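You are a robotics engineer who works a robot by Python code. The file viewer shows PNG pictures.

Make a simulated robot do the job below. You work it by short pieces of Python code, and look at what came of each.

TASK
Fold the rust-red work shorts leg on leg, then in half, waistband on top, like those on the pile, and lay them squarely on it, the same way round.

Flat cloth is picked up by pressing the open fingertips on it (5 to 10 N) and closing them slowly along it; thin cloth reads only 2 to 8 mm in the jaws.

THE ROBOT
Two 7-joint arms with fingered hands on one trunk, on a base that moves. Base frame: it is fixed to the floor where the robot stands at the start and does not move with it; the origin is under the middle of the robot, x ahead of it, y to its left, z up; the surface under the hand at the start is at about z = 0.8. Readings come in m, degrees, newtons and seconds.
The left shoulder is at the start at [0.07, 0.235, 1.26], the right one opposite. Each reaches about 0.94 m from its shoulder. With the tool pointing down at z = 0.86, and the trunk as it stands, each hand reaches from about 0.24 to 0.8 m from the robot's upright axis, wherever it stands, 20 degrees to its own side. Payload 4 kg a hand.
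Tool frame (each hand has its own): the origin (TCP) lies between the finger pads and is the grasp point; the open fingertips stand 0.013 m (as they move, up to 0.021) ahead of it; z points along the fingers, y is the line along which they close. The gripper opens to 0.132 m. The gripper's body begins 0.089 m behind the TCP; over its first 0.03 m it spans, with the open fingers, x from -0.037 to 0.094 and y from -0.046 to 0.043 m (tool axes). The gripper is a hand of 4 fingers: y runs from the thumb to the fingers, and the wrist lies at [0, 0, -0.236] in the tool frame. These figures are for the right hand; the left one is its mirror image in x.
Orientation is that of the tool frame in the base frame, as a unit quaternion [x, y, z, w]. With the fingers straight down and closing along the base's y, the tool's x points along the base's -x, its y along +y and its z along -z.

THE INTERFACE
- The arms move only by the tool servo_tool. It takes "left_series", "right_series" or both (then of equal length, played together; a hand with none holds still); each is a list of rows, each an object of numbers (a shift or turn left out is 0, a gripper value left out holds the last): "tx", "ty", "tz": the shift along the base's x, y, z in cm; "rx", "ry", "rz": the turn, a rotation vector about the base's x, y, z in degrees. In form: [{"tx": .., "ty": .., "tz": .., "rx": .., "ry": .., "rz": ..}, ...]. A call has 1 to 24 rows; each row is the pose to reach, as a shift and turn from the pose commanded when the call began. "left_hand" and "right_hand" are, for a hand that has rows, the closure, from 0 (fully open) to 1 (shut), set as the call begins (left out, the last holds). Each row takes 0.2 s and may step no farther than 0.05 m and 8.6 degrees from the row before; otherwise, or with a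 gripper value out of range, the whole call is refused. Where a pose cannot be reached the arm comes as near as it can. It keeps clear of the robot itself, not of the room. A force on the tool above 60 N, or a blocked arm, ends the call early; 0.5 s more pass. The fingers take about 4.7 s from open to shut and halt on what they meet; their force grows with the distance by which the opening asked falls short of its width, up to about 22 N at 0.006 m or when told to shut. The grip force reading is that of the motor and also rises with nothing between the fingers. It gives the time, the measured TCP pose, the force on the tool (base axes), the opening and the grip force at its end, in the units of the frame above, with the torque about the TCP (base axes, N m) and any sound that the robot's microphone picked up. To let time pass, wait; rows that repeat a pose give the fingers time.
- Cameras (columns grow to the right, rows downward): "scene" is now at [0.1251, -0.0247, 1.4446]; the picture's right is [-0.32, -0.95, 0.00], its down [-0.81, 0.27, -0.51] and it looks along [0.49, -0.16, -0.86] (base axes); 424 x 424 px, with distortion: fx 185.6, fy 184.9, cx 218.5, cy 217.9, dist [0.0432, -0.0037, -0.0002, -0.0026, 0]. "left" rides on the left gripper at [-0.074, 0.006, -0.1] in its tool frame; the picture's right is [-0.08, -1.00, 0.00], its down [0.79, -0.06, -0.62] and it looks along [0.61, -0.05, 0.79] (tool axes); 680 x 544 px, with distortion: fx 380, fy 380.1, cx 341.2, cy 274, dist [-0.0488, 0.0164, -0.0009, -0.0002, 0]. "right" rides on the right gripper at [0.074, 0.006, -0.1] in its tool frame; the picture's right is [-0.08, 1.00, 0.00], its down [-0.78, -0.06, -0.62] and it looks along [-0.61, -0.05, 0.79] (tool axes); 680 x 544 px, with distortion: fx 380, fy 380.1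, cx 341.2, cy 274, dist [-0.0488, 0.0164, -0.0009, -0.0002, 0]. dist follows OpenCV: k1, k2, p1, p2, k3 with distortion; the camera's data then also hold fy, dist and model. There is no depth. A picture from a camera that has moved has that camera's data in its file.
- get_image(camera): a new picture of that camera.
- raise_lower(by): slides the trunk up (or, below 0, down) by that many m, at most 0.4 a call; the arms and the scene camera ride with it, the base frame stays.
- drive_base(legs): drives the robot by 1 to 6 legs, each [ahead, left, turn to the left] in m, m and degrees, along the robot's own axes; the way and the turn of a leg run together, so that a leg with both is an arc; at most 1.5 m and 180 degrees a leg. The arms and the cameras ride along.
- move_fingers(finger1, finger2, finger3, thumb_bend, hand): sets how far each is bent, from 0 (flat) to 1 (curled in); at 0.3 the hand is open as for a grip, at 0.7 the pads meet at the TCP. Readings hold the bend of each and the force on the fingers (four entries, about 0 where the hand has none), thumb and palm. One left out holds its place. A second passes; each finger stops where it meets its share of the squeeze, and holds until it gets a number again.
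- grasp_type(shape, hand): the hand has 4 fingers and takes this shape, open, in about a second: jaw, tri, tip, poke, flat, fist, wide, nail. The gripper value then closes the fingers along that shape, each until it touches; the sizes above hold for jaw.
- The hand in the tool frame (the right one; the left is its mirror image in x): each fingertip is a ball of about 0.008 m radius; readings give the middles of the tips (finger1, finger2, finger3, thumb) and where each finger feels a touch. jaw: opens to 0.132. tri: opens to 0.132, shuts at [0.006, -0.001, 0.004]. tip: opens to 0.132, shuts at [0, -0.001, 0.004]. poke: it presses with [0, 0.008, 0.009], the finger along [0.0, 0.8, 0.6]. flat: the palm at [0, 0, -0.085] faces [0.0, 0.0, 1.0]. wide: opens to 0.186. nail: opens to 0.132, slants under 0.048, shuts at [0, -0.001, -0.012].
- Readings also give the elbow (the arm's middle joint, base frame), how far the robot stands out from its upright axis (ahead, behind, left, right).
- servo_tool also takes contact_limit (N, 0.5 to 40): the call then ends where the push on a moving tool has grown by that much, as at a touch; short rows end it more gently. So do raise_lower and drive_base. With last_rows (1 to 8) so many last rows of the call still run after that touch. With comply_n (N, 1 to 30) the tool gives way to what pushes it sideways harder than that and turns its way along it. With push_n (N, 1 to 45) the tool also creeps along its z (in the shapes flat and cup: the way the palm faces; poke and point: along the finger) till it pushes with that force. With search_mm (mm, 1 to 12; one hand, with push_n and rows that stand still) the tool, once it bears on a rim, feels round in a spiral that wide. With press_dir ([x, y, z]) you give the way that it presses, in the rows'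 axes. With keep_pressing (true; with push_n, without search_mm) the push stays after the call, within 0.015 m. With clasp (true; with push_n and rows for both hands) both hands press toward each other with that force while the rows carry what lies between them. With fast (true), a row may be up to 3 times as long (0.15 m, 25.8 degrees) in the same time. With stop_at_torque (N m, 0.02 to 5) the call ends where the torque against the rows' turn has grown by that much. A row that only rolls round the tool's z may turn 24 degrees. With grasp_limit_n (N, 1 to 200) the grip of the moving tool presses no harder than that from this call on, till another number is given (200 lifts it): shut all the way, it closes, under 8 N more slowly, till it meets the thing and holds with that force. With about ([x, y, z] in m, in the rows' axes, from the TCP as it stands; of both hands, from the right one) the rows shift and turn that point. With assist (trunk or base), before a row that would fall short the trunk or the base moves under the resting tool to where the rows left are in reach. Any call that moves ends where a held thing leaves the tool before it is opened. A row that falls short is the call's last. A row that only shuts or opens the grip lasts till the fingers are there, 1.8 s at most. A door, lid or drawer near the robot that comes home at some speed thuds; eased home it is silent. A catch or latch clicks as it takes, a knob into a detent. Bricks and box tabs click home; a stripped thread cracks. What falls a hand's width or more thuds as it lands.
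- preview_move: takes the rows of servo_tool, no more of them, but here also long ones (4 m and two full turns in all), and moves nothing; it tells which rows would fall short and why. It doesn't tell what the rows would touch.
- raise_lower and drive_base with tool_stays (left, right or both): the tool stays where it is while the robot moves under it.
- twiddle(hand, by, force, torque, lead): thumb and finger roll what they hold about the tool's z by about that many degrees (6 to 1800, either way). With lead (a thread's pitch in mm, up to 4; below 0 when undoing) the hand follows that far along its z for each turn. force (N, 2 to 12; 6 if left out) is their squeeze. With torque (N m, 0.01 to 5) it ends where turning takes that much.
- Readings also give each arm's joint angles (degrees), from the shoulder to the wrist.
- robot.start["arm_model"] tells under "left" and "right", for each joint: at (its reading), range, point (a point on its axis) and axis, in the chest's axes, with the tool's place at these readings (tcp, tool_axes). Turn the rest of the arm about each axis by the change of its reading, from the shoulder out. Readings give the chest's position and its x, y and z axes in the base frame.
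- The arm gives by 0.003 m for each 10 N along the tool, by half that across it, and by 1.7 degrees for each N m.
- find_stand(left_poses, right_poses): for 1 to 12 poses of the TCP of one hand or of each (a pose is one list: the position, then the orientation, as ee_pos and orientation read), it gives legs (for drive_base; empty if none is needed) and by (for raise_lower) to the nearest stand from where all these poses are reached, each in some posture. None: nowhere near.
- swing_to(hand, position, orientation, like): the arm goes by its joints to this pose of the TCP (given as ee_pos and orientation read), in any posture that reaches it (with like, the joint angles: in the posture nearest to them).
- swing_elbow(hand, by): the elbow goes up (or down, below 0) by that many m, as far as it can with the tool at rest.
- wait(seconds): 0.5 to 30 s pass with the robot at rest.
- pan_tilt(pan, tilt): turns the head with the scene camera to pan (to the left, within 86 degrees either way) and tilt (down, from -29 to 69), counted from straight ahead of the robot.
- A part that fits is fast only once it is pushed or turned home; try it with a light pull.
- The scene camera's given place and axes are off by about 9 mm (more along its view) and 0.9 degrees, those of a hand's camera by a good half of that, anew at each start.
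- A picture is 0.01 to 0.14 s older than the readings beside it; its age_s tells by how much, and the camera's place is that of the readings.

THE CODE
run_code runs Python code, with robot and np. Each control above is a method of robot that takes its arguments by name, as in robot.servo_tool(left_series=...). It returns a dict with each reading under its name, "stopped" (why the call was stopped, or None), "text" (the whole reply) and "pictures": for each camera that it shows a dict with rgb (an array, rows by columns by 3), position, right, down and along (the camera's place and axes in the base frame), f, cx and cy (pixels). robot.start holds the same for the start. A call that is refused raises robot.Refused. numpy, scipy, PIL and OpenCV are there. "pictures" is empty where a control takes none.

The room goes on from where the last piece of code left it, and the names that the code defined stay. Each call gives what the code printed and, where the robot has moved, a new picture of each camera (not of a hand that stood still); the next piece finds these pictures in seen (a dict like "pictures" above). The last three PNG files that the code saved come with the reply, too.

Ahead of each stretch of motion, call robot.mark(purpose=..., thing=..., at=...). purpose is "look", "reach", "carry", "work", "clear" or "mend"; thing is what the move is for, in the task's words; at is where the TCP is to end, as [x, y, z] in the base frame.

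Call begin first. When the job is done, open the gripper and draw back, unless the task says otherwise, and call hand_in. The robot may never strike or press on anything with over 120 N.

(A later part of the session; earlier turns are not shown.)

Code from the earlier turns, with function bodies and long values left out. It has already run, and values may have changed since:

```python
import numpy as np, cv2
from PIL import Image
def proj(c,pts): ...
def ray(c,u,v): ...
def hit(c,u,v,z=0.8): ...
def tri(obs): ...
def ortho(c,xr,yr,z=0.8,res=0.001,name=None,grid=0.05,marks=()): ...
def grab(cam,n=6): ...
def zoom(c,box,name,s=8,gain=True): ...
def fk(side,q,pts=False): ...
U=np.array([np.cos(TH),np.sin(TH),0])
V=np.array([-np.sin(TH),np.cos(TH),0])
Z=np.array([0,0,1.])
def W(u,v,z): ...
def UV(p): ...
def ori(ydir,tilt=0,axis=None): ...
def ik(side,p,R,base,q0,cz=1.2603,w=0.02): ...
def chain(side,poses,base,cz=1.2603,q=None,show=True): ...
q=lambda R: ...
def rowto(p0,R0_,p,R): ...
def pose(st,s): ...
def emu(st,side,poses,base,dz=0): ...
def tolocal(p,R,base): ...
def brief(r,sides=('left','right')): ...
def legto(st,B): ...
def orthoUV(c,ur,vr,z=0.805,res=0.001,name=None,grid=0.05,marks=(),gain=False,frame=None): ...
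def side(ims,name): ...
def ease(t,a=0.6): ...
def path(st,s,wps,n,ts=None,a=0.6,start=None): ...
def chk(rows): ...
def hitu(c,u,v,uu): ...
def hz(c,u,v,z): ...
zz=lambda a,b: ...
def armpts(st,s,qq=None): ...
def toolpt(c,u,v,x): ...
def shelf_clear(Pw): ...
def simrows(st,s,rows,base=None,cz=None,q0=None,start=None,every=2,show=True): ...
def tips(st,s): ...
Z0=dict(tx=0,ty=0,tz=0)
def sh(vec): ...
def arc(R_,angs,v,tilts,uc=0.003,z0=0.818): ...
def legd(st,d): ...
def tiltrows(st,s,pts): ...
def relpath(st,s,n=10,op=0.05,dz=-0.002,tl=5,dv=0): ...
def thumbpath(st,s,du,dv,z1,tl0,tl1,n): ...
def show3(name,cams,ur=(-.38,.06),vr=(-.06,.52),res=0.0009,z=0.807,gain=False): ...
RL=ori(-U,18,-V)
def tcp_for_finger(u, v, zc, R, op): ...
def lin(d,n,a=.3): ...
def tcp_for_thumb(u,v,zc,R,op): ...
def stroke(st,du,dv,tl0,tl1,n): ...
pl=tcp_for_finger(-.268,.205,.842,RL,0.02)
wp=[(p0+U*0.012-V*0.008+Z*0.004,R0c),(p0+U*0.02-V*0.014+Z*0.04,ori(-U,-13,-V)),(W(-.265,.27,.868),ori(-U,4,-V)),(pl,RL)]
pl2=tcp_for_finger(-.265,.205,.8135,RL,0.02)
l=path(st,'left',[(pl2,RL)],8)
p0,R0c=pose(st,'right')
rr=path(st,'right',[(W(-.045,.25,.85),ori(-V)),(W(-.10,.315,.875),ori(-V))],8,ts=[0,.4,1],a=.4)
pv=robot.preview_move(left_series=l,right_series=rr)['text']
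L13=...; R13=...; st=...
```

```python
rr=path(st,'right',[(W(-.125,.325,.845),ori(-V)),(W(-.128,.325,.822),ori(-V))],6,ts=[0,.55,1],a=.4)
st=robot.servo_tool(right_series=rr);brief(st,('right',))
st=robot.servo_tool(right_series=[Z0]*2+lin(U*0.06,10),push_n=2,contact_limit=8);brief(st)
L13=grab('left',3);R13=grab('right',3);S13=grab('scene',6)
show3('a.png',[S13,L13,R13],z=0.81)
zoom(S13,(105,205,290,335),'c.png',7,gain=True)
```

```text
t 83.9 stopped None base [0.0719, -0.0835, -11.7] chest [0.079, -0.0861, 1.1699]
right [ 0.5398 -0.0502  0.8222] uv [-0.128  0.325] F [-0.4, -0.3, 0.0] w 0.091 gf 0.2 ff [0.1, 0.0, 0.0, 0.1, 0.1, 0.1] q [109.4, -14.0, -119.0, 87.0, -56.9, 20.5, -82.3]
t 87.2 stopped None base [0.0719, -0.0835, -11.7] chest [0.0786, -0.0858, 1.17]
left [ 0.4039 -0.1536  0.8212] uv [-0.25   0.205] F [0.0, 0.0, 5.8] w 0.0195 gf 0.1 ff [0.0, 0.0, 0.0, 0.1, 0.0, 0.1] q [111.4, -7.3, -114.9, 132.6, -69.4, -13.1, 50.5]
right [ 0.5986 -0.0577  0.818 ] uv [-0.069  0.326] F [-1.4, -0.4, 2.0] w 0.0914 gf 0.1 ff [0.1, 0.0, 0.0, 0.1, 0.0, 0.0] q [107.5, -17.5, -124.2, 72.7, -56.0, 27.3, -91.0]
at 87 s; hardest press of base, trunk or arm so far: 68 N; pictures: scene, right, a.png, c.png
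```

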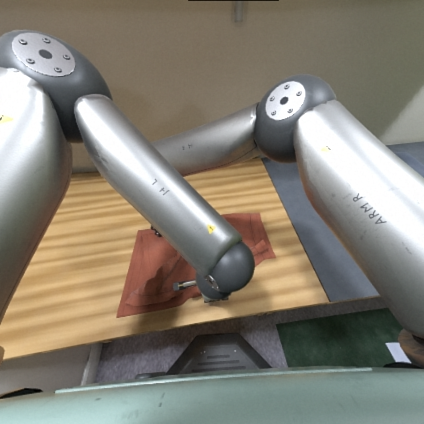

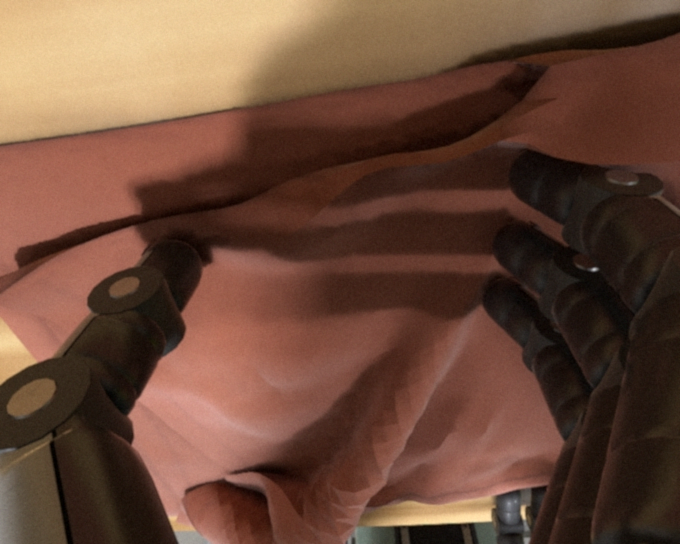

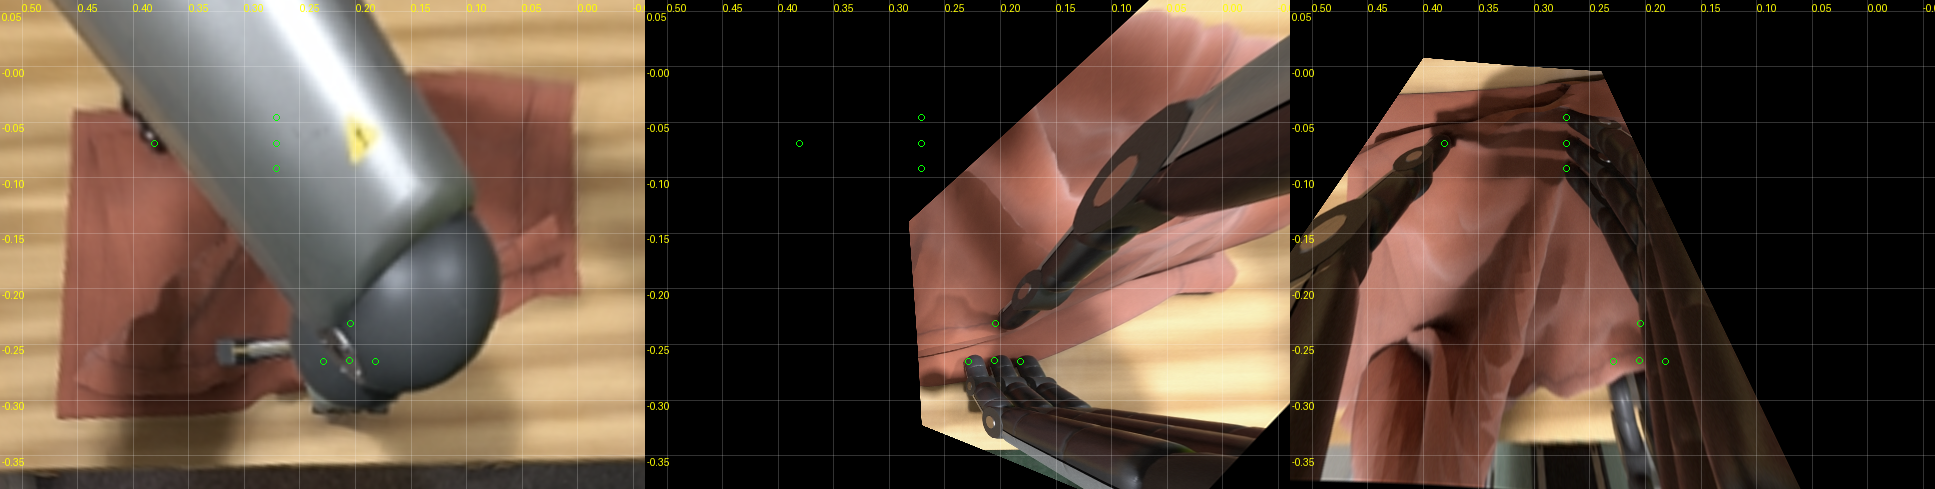

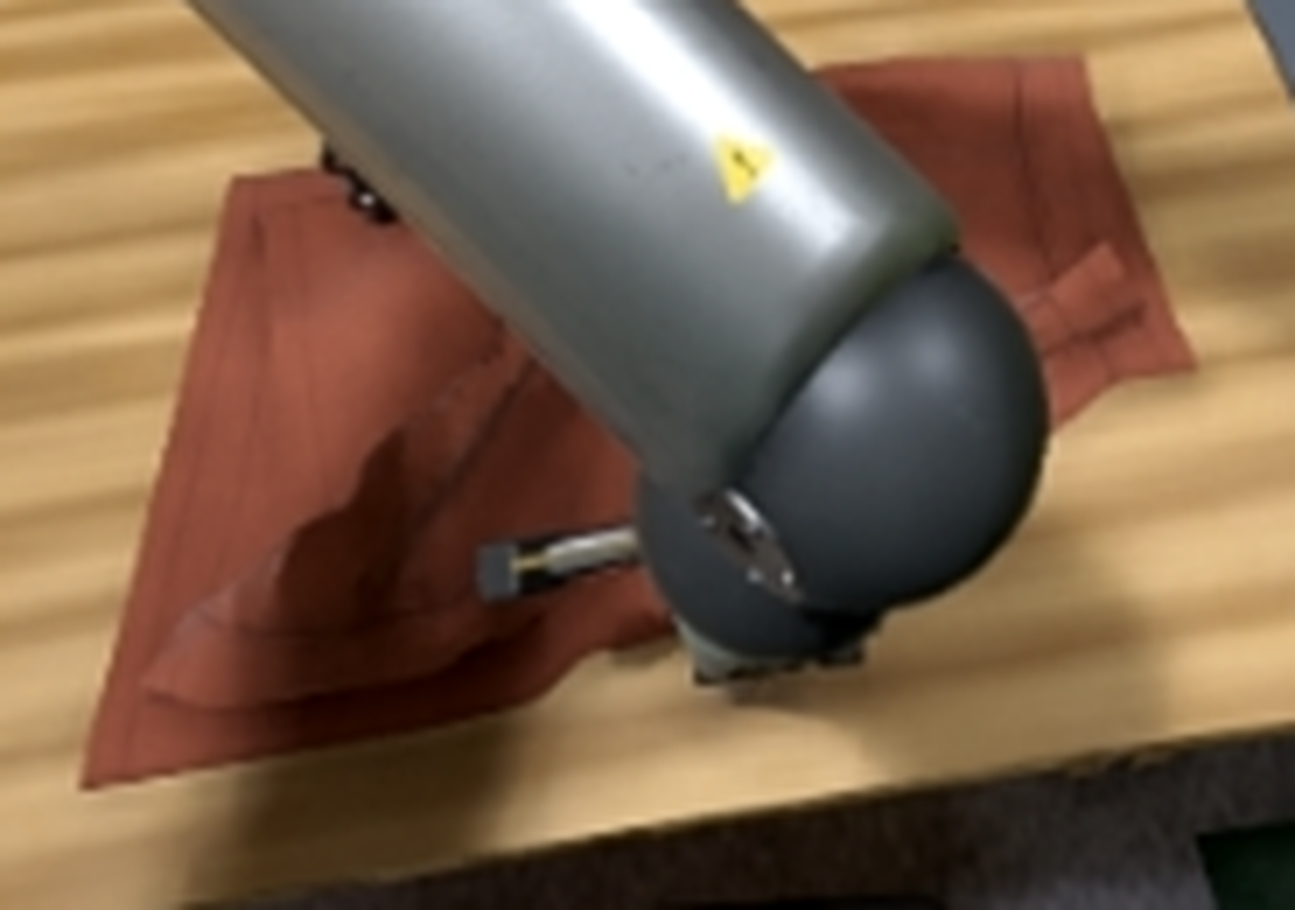

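```python
st=robot.servo_tool(right_series=lin(U*0.024,5),push_n=2,contact_limit=8);brief(st)
st=robot.servo_tool(right_series=[Z0]*3,push_n=10,keep_pressing=True);brief(st)
R15=grab('right',3)
p0,R0c=pose(st,'left')
Rv=ori(-U,-12,-V)
wp=[(p0+Z*0.045,ori(-U,15,-V)),(W(-.25,.31,.905),ori(-U,0,-V)),(W(-.265,.41,.905),Rv)]
l=path(st,'left',wp,13,ts=[0,.27,.65,1],a=.4)
print(chk(l));pv=robot.preview_move(left_series=l)['text'];print(pv)
if pv.startswith('every'):
    robot.mark(purpose='mend',thing='puckered hem corner of the top leg of the shorts',at=[float(x) for x in W(-.265,.44,.83)])
    st=robot.servo_tool(left_series=l,left_hand=0.55);brief(st)
    L15=grab('left',3);R15=grab('right',3);S15=grab('scene',6)
    show3('a.png',[S15,L15,R15],z=0.81)
    zoom(L15,(0,0,680,544),'b.png',2)
    zoom(S15,(105,205,290,335),'c.png',7,gain=True)
```

```text
t 88.9 stopped None base [0.0718, -0.0835, -11.7] chest [0.0786, -0.0859, 1.17]
left [ 0.4039 -0.1536  0.8211] uv [-0.25   0.205] F [0.0, -0.2, 4.6] w 0.0203 gf 0.0 ff [0.1, 0.0, 0.0, 0.0, 0.0, 0.0] q [111.4, -7.3, -115.0, 132.6, -69.4, -13.2, 50.5]
right [ 0.6229 -0.0608  0.8183] uv [-0.044  0.326] F [-1.9, 0.0, 1.3] w 0.0923 gf 0.1 ff [0.0, 0.0, 0.0, 0.0, 0.0, 0.0] q [106.6, -19.5, -126.8, 66.0, -55.7, 30.9, -94.4]
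t 90.0 stopped None base [0.0719, -0.0834, -11.7] chest [0.0779, -0.0858, 1.17]
left [ 0.4034 -0.1532  0.8207] uv [-0.25   0.205] F [0.6, -0.4, 5.4] w 0.0199 gf 0.2 ff [0.0, 0.1, 0.0, 0.0, 0.0, 0.0] q [111.4, -7.4, -115.0, 132.6, -69.4, -13.2, 50.5]
right [ 0.6226 -0.0608  0.8167] uv [-0.045  0.326] F [-4.1, 0.7, 11.8] w 0.0927 gf 0.1 ff [0.0, 0.0, 0.1, 0.0, 0.0, 0.0] q [106.4, -20.1, -127.2, 65.2, -56.0, 31.2, -94.4]
(np.float64(3.53), np.float64(3.73))
every row is in reach
left fingertips at the last pose, as now bent (base frame): [[0.4, 0.076, 0.902], [0.398, 0.053, 0.901], [0.395, 0.031, 0.902], [0.434, 0.049, 0.896]]
t 93.8 stopped None base [0.0719, -0.0835, -11.7] chest [0.0784, -0.0844, 1.1708]
left [0.4158 0.0516 0.9029] uv [-0.264  0.41 ] F [0.0, -0.7, -0.3] w 0.0588 gf 0.0 ff [0.0, 0.1, 0.0, 0.0, 0.1, 0.1] q [121.3, 48.3, -116.6, 142.2, -71.3, 21.9, 5.7]
right [ 0.6228 -0.061   0.8166] uv [-0.045  0.325] F [-3.2, 0.4, 8.1] w 0.0918 gf 0.0 ff [0.0, 0.0, 0.0, 0.0, 0.1, 0.0] q [106.4, -20.1, -127.3, 65.4, -56.1, 31.1, -94.3]
at 94 s; hardest press of base, trunk or arm so far: 68 N; pictures: scene, right, left, a.png, b.png, c.png
```

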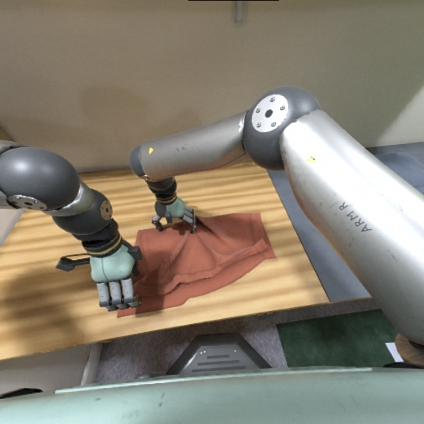

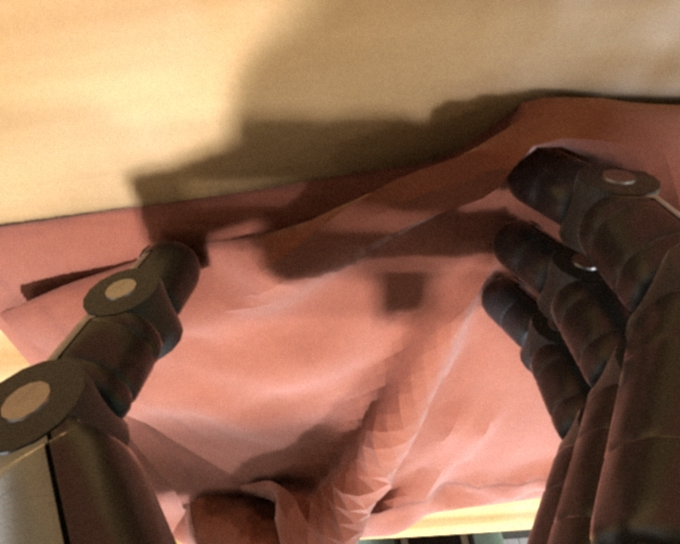

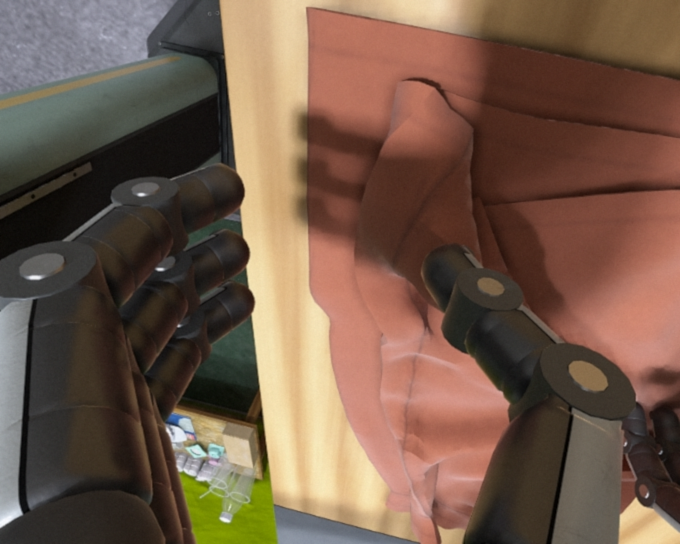

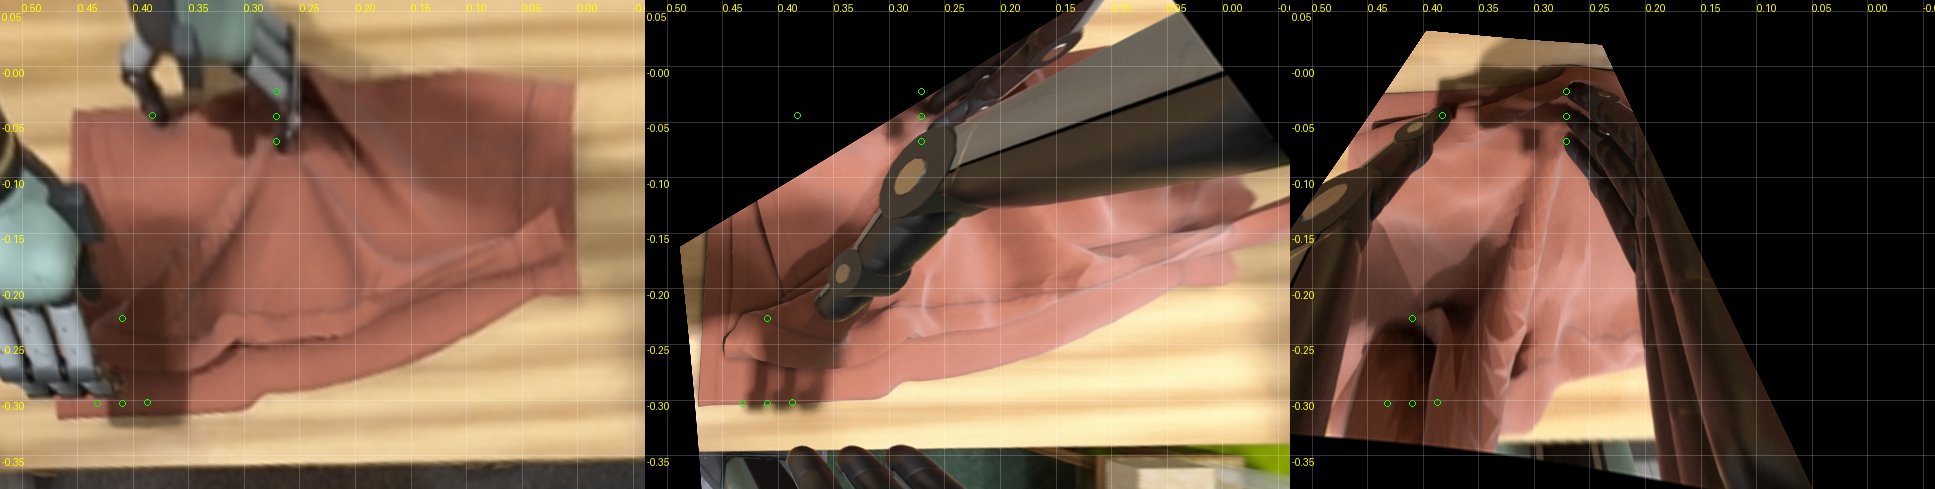

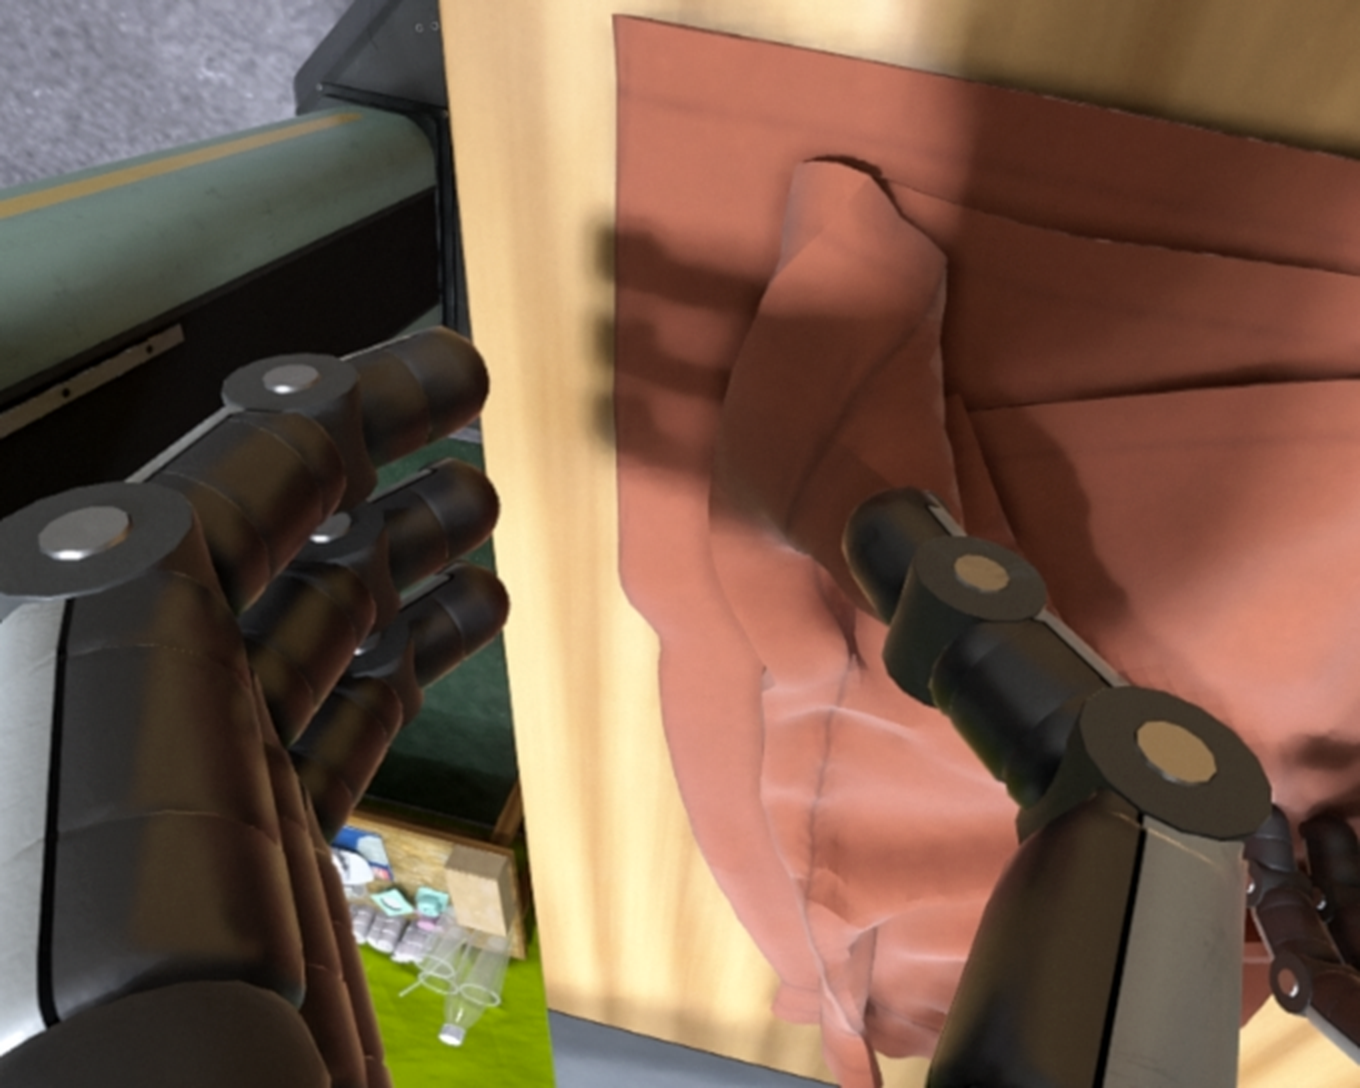

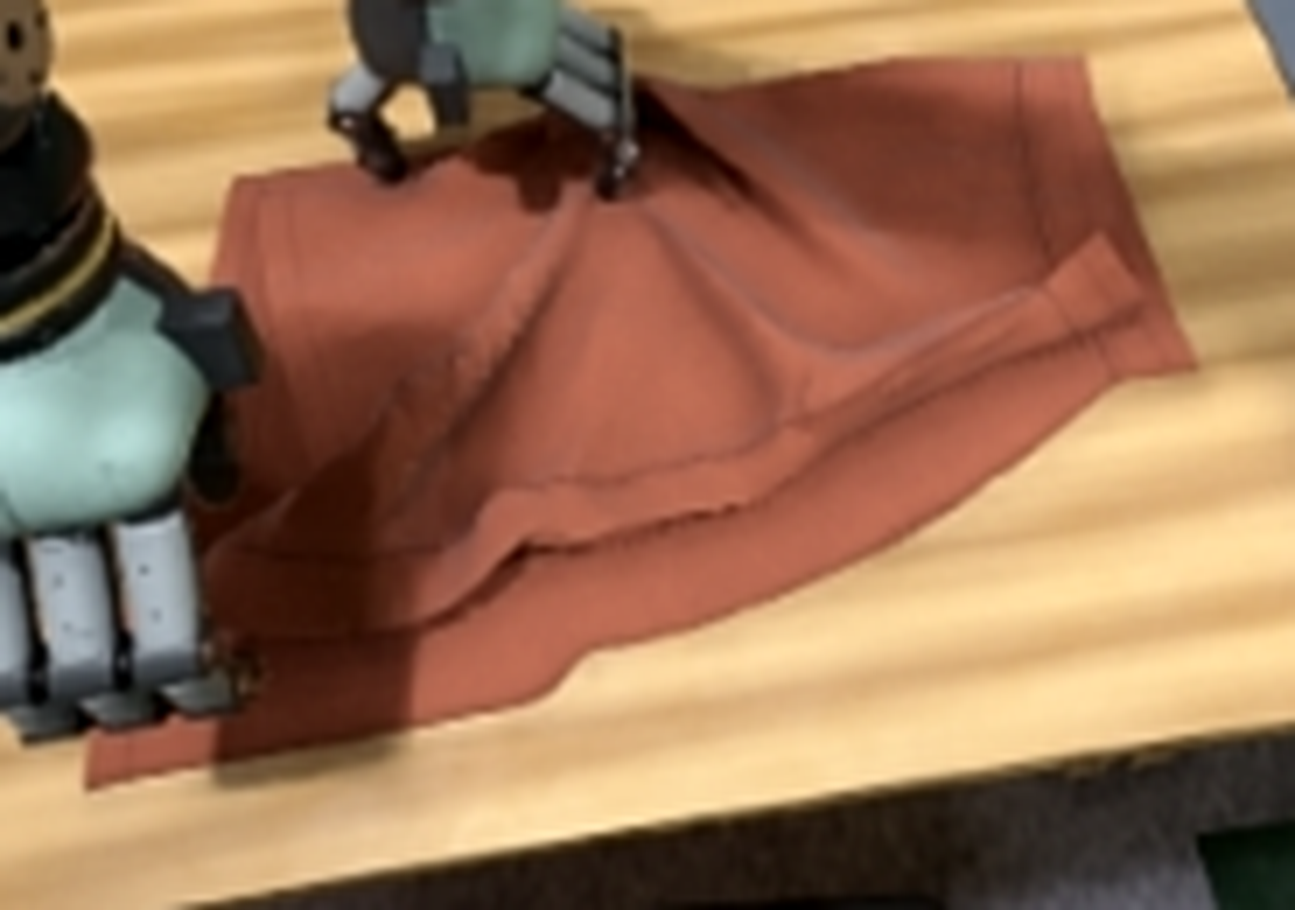

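```python
print('seam end',tri([(L15,472,129),(S15,135.3,283.4)]),UV(tri([(L15,472,129),(S15,135.3,283.4)])[0]))
p_=tri([(L15,472,129),(R15,240,487)]);print(p_,UV(p_[0]))
wp=[(W(-.047,.32,.865),ori(-V)),(W(-.09,.19,.905),ori(-V-U)),(W(-.15,.05,.895),ori(-U))]
rr=path(st,'right',wp,15,ts=[0,.22,.6,1],a=.3)
print(chk(rr));pv=robot.preview_move(right_series=rr)['text'];print(pv)
if pv.startswith('every') and chk(rr)[1]<8.6:
    robot.mark(purpose='mend',thing='upturned waistband corner of the top half of the shorts',at=[float(x) for x in W(-.15,.03,.84)])
    st=robot.servo_tool(right_series=rr,right_hand=0.6);brief(st)
    L16=grab('left',3);R16=grab('right',3);S16=grab('scene',8)
    zoom(R16,(0,0,680,544),'b.png',2)
    zoom(S16,(105,205,290,335),'c.png',7,gain=True)
```

```text
seam end (array([0.45560972, 0.07009874, 0.80916999]), [array([-9.3, -6. ]), array([ 0.7, -1.8])]) [-0.22743507  0.43362221]
(array([0.454903  , 0.05535862, 0.80554084]), [array([-15.1,  21.9]), array([-17.3,  -5.9])]) [-0.22621178  0.41891595]
(np.float64(3.62), np.float64(9.24))
every row is in reach
right fingertips at the last pose, as now bent (base frame): [[0.425, -0.336, 0.885], [0.428, -0.313, 0.885], [0.431, -0.29, 0.885], [0.538, -0.327, 0.888]]
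at 94 s; hardest press of base, trunk or arm so far: 68 N; pictures: scene
```

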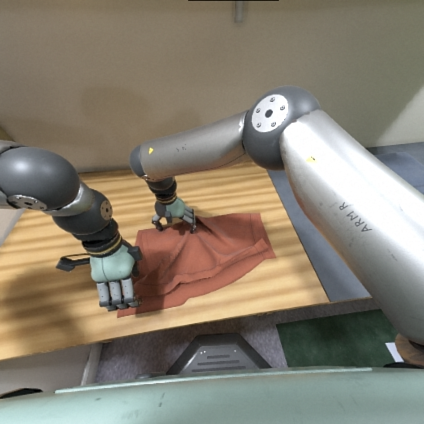

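```python
rr=path(st,'right',wp,17,ts=[0,.2,.6,1],a=.3);print(chk(rr))
robot.mark(purpose='mend',thing='upturned waistband corner of the top half of the shorts',at=[float(x) for x in W(-.15,.03,.84)])
st=robot.servo_tool(right_series=rr,right_hand=0.6);brief(st)
L16=grab('left',3);R16=grab('right',3);S16=grab('scene',8)
zoom(R16,(0,0,680,544),'b.png',2)
zoom(S16,(105,205,290,335),'c.png',7,gain=True)
zoom(L16,(300,40,600,544),'a.png',3)
```

```text
(np.float64(3.03), np.float64(7.75))
t 97.7 stopped None base [0.0718, -0.0835, -11.7] chest [0.0789, -0.0863, 1.1705]
left [0.4166 0.0505 0.9026] uv [-0.264  0.409] F [0.4, -0.7, -0.2] w 0.0588 gf 0.1 ff [0.1, 0.0, 0.0, 0.1, 0.0, 0.1] q [122.4, 48.1, -118.0, 142.2, -70.3, 21.9, 5.5]
right [ 0.4815 -0.3204  0.8907] uv [-0.151  0.05 ] F [-0.7, -0.4, -0.1] w 0.0519 gf 0.0 ff [0.0, 0.0, 0.0, 0.1, 0.0, 0.0] q [113.5, 34.5, -112.2, 121.6, -72.8, 10.9, -9.4]
at 98 s; hardest press of base, trunk or arm so far: 68 N; pictures: scene, right, b.png, c.png, a.png
```

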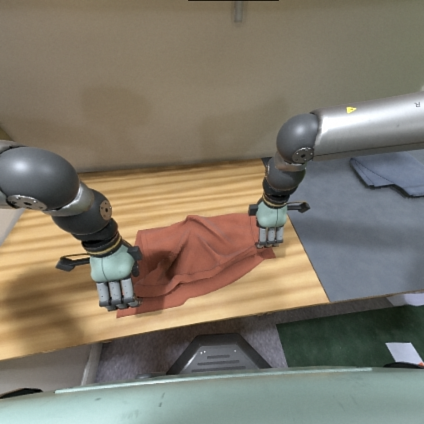

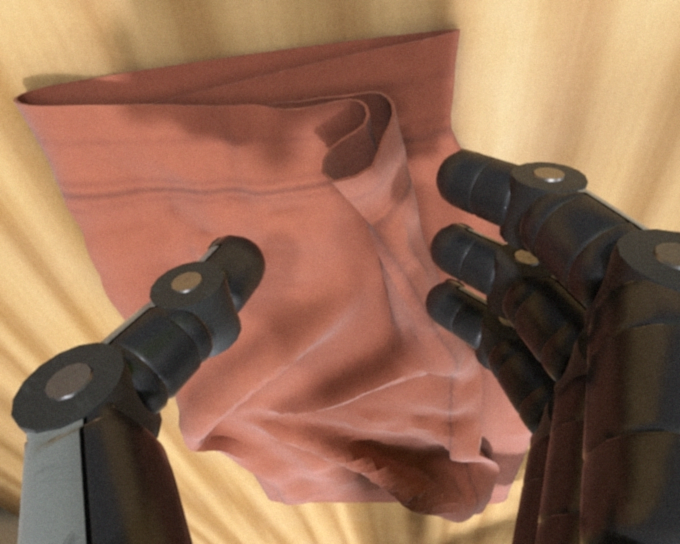

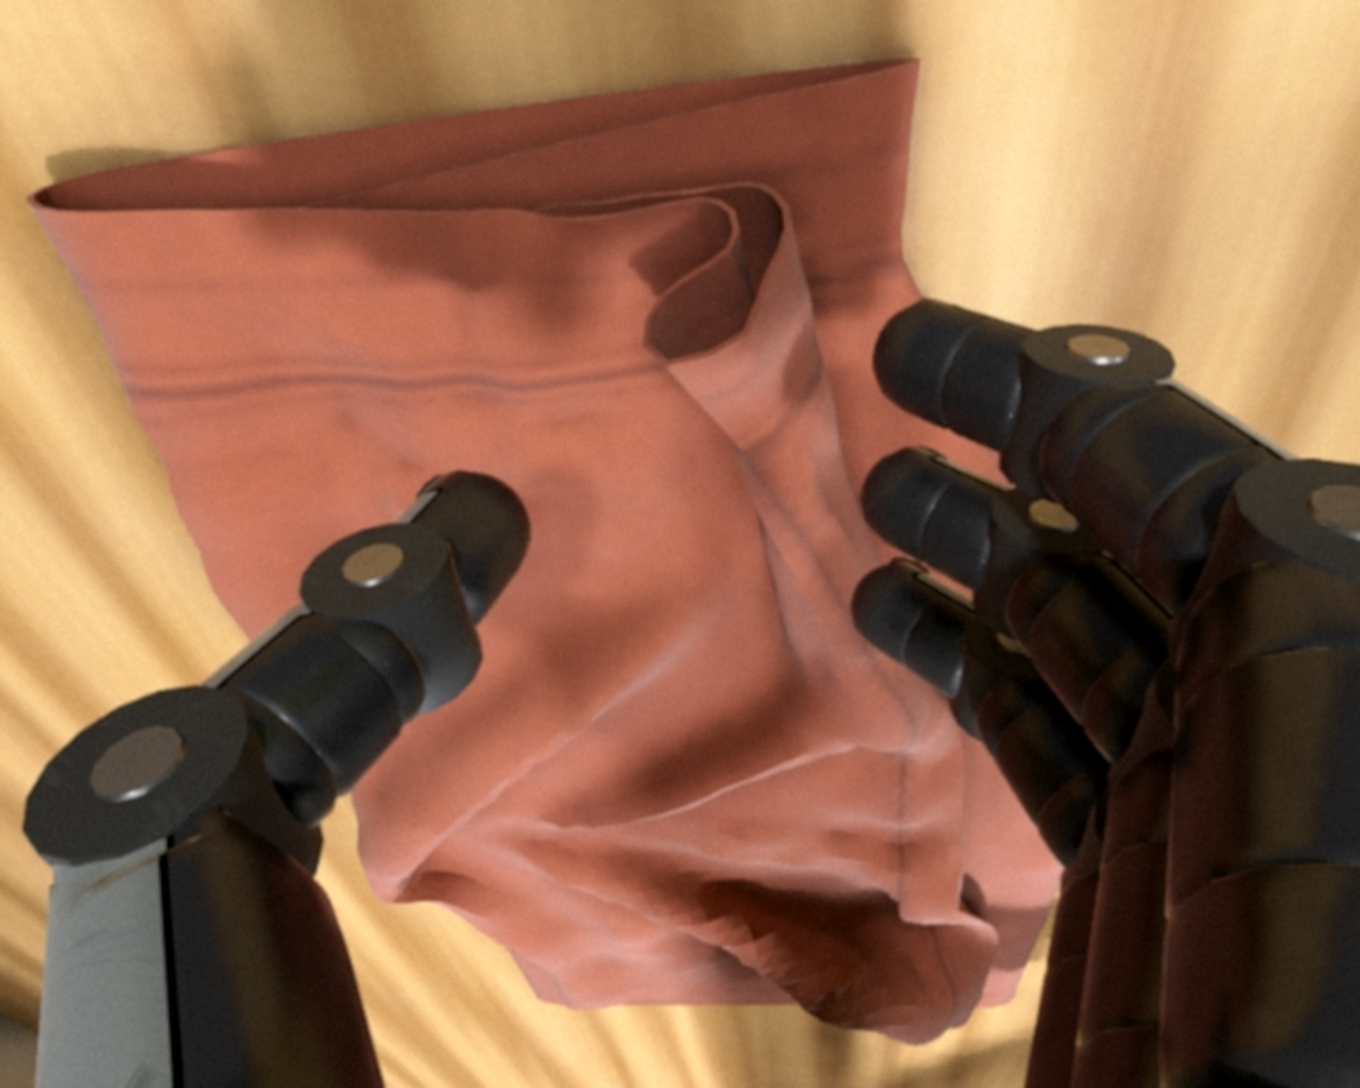

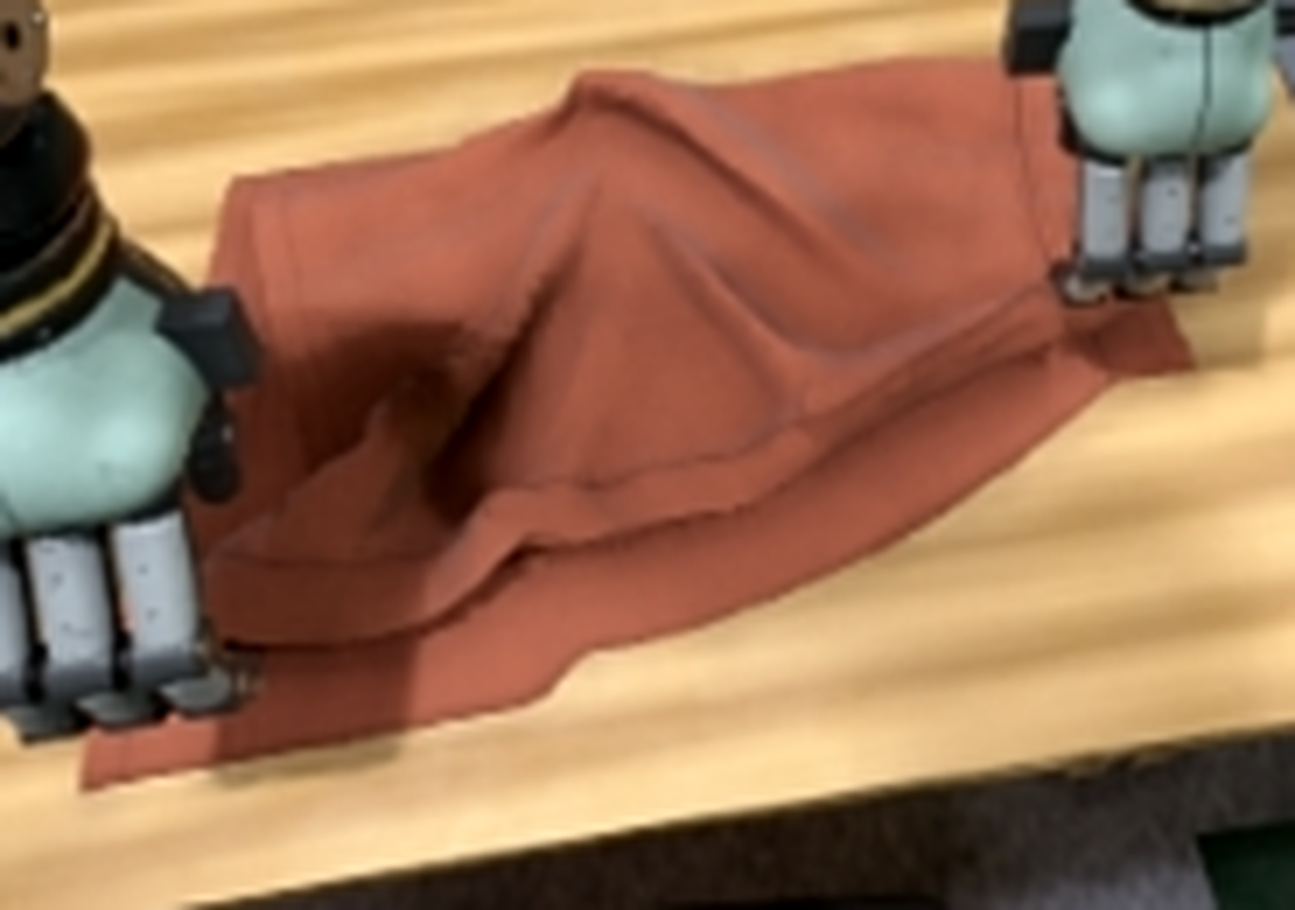

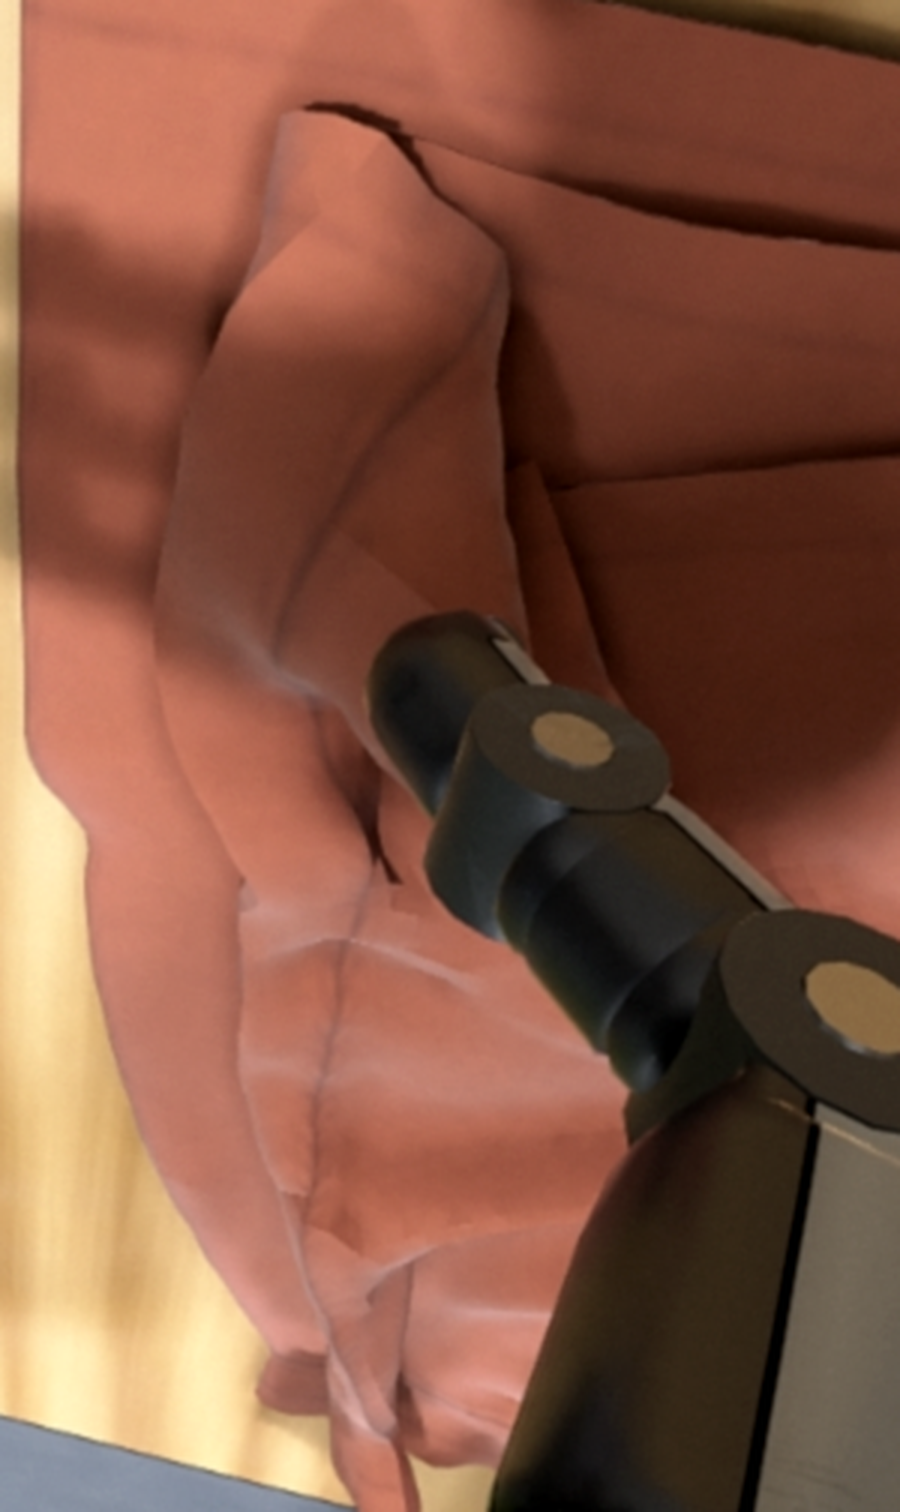

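```python
def tuv(obs):
    p,e=tri(obs);return np.r_[UV(p),p[2]].round(4),[x.tolist() for x in e]
# scene camera offset from flat reference corners
print('lower waist corner',hz(R16,459,30,.804).round(3),hz(S16,105+1196/7-.43,205+368/7-.43,.804).round(3))
print('lower hem corner',hz(L16,307,7,.804).round(3),hz(S16,105+80/7-.43,205+792/7-.43,.804).round(3))
print('waist top',tuv([(R16,334,180),(S15,105+1105/7-.43,205+232/7-.43)]))
print('band bottom on seam',tuv([(R16,372,225),(S15,105+1040/7-.43,205+285/7-.43)]),tuv([(R16,372,225),(L16,300+392/3,40+1435/3)]))
print('hem seam end',tuv([(L16,466.5,126),(S16,105+215/7-.43,205+556/7-.43)]))
print('hem seam kink',tuv([(L16,392,257),(S16,105+425/7-.43,205+560/7-.43)]),tuv([(L16,392,257),(R16,478,502)]))
for z in (.82,.83,.84,.85):print(z,hz(L16,466.5,126,z).round(3),hz(L16,425,180,z).round(3),hz(L16,392,257,z).round(3),hz(R16,334,180,z).round(3))
zoom(R16,(330,410,540,544),'a.png',6)
zoom(S16,(120,245,200,310),'b.png',14,gain=True)
```

```text
lower waist corner [-0.203 -0.005  0.804] [-0.201 -0.004  0.804]
lower hem corner [-0.306  0.472  0.804] [-0.316  0.471  0.804]
waist top (array([-0.1494,  0.0369,  0.8516]), [[3.7, -3.2], [-0.4, -0.4]])
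band bottom on seam (array([-0.1642,  0.0684,  0.8346]), [[2.7, -2.2], [-0.3, -0.4]]) (array([-0.1598,  0.0671,  0.8398]), [[-6.3, 1.7], [-3.0, -0.7]])
hem seam end (array([-0.2285,  0.4331,  0.8068]), [[-8.1, -5.4], [0.7, -1.6]])
hem seam kink (array([-0.2468,  0.3477,  0.8066]), [[0.1, 0.1], [0.0, 0.0]]) (array([-0.2521,  0.3725,  0.8445]), [[-9.3, 0.5], [-5.1, -0.1]])
0.82 [-0.226  0.435  0.82 ] [-0.239  0.406  0.82 ] [-0.247  0.357  0.82 ] [-0.146  0.052  0.82 ]
0.83 [-0.227  0.437  0.83 ] [-0.239  0.41   0.83 ] [-0.247  0.364  0.83 ] [-0.146  0.048  0.83 ]
0.84 [-0.229  0.44   0.84 ] [-0.24   0.415  0.84 ] [-0.247  0.371  0.84 ] [-0.147  0.043  0.84 ]
0.85 [-0.23   0.443  0.85 ] [-0.241  0.419  0.85 ] [-0.248  0.378  0.85 ] [-0.148  0.039  0.85 ]
at 98 s; hardest press of base, trunk or arm so far: 68 N; pictures: a.png, b.png
```

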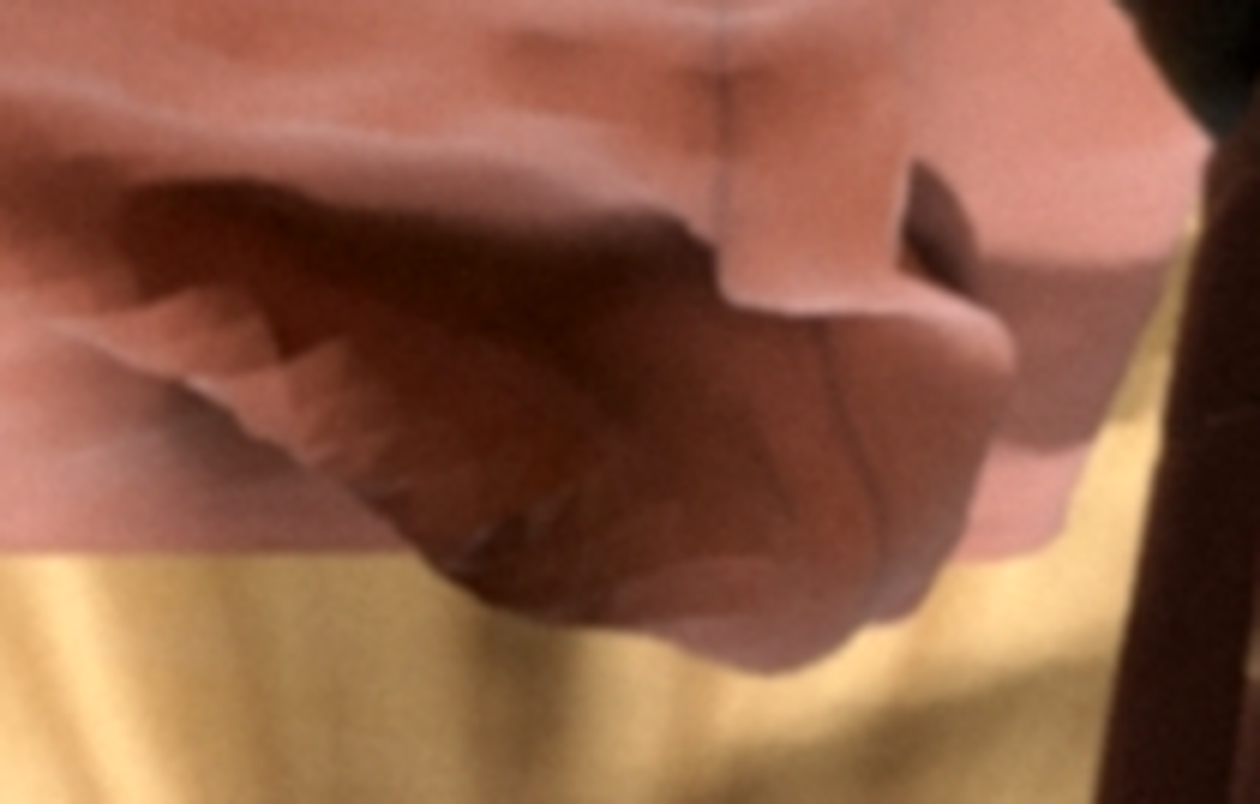

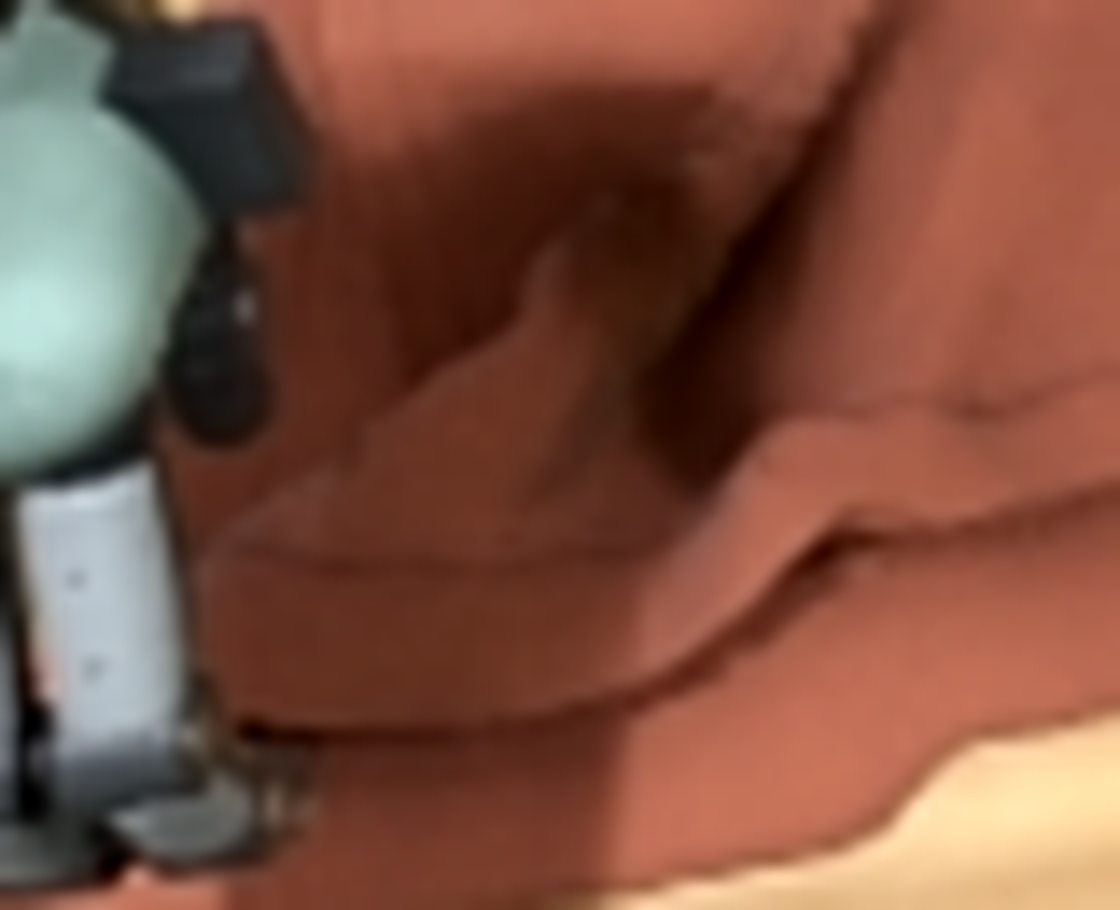

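```python
HL=W(-.245,.413,.839);HR=W(-.159,.047,.838)
l=path(st,'left',[(HL+Z*0.025,ori(-U,-6,-V)),(HL,ori(-U,-4,-V))],8,ts=[0,.6,1]);rr=path(st,'right',[(HR+Z*0.022,ori(-U)),(HR,ori(-U))],8,ts=[0,.6,1])
pv=robot.preview_move(left_series=l,right_series=rr)['text'];print(pv)
if pv.startswith('every'):
    robot.mark(purpose='mend',thing='pinch the side seam of the top half of the shorts to lay it anew',at=[float(x) for x in HL])
    st=robot.servo_tool(left_series=l,right_series=rr);brief(st)
    L17=grab('left',3);R17=grab('right',3)
    side([Image.fromarray(c['rgb'][60:480,130:560]).resize((860,840),Image.LANCZOS) for c in (L17,R17)],'a.png')
```

```text
every row is in reach
left fingertips at the last pose, as now bent (base frame): [[0.4, 0.08, 0.837], [0.397, 0.057, 0.837], [0.395, 0.035, 0.837], [0.473, 0.047, 0.832]]
right fingertips at the last pose, as now bent (base frame): [[0.437, -0.34, 0.832], [0.44, -0.317, 0.833], [0.443, -0.294, 0.833], [0.509, -0.326, 0.835]]
t 99.9 stopped None base [0.0719, -0.0835, -11.7] chest [0.0791, -0.086, 1.1694]
left [0.4352 0.0519 0.8394] uv [-0.245  0.413] F [-0.3, -0.5, -0.2] w 0.0588 gf 0.0 ff [0.0, 0.1, 0.0, 0.1, 0.0, 0.0] q [113.7, 46.5, -122.2, 141.8, -68.3, 3.0, 4.6]
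right [ 0.474  -0.3222  0.8378] uv [-0.158  0.047] F [-0.7, 0.0, -0.1] w 0.0519 gf 0.1 ff [0.1, 0.1, 0.0, 0.0, 0.1, 0.1] q [108.2, 34.1, -116.2, 121.0, -68.8, 4.7, -9.7]
at 100 s; hardest press of base, trunk or arm so far: 68 N; pictures: scene, right, left, a.png
```

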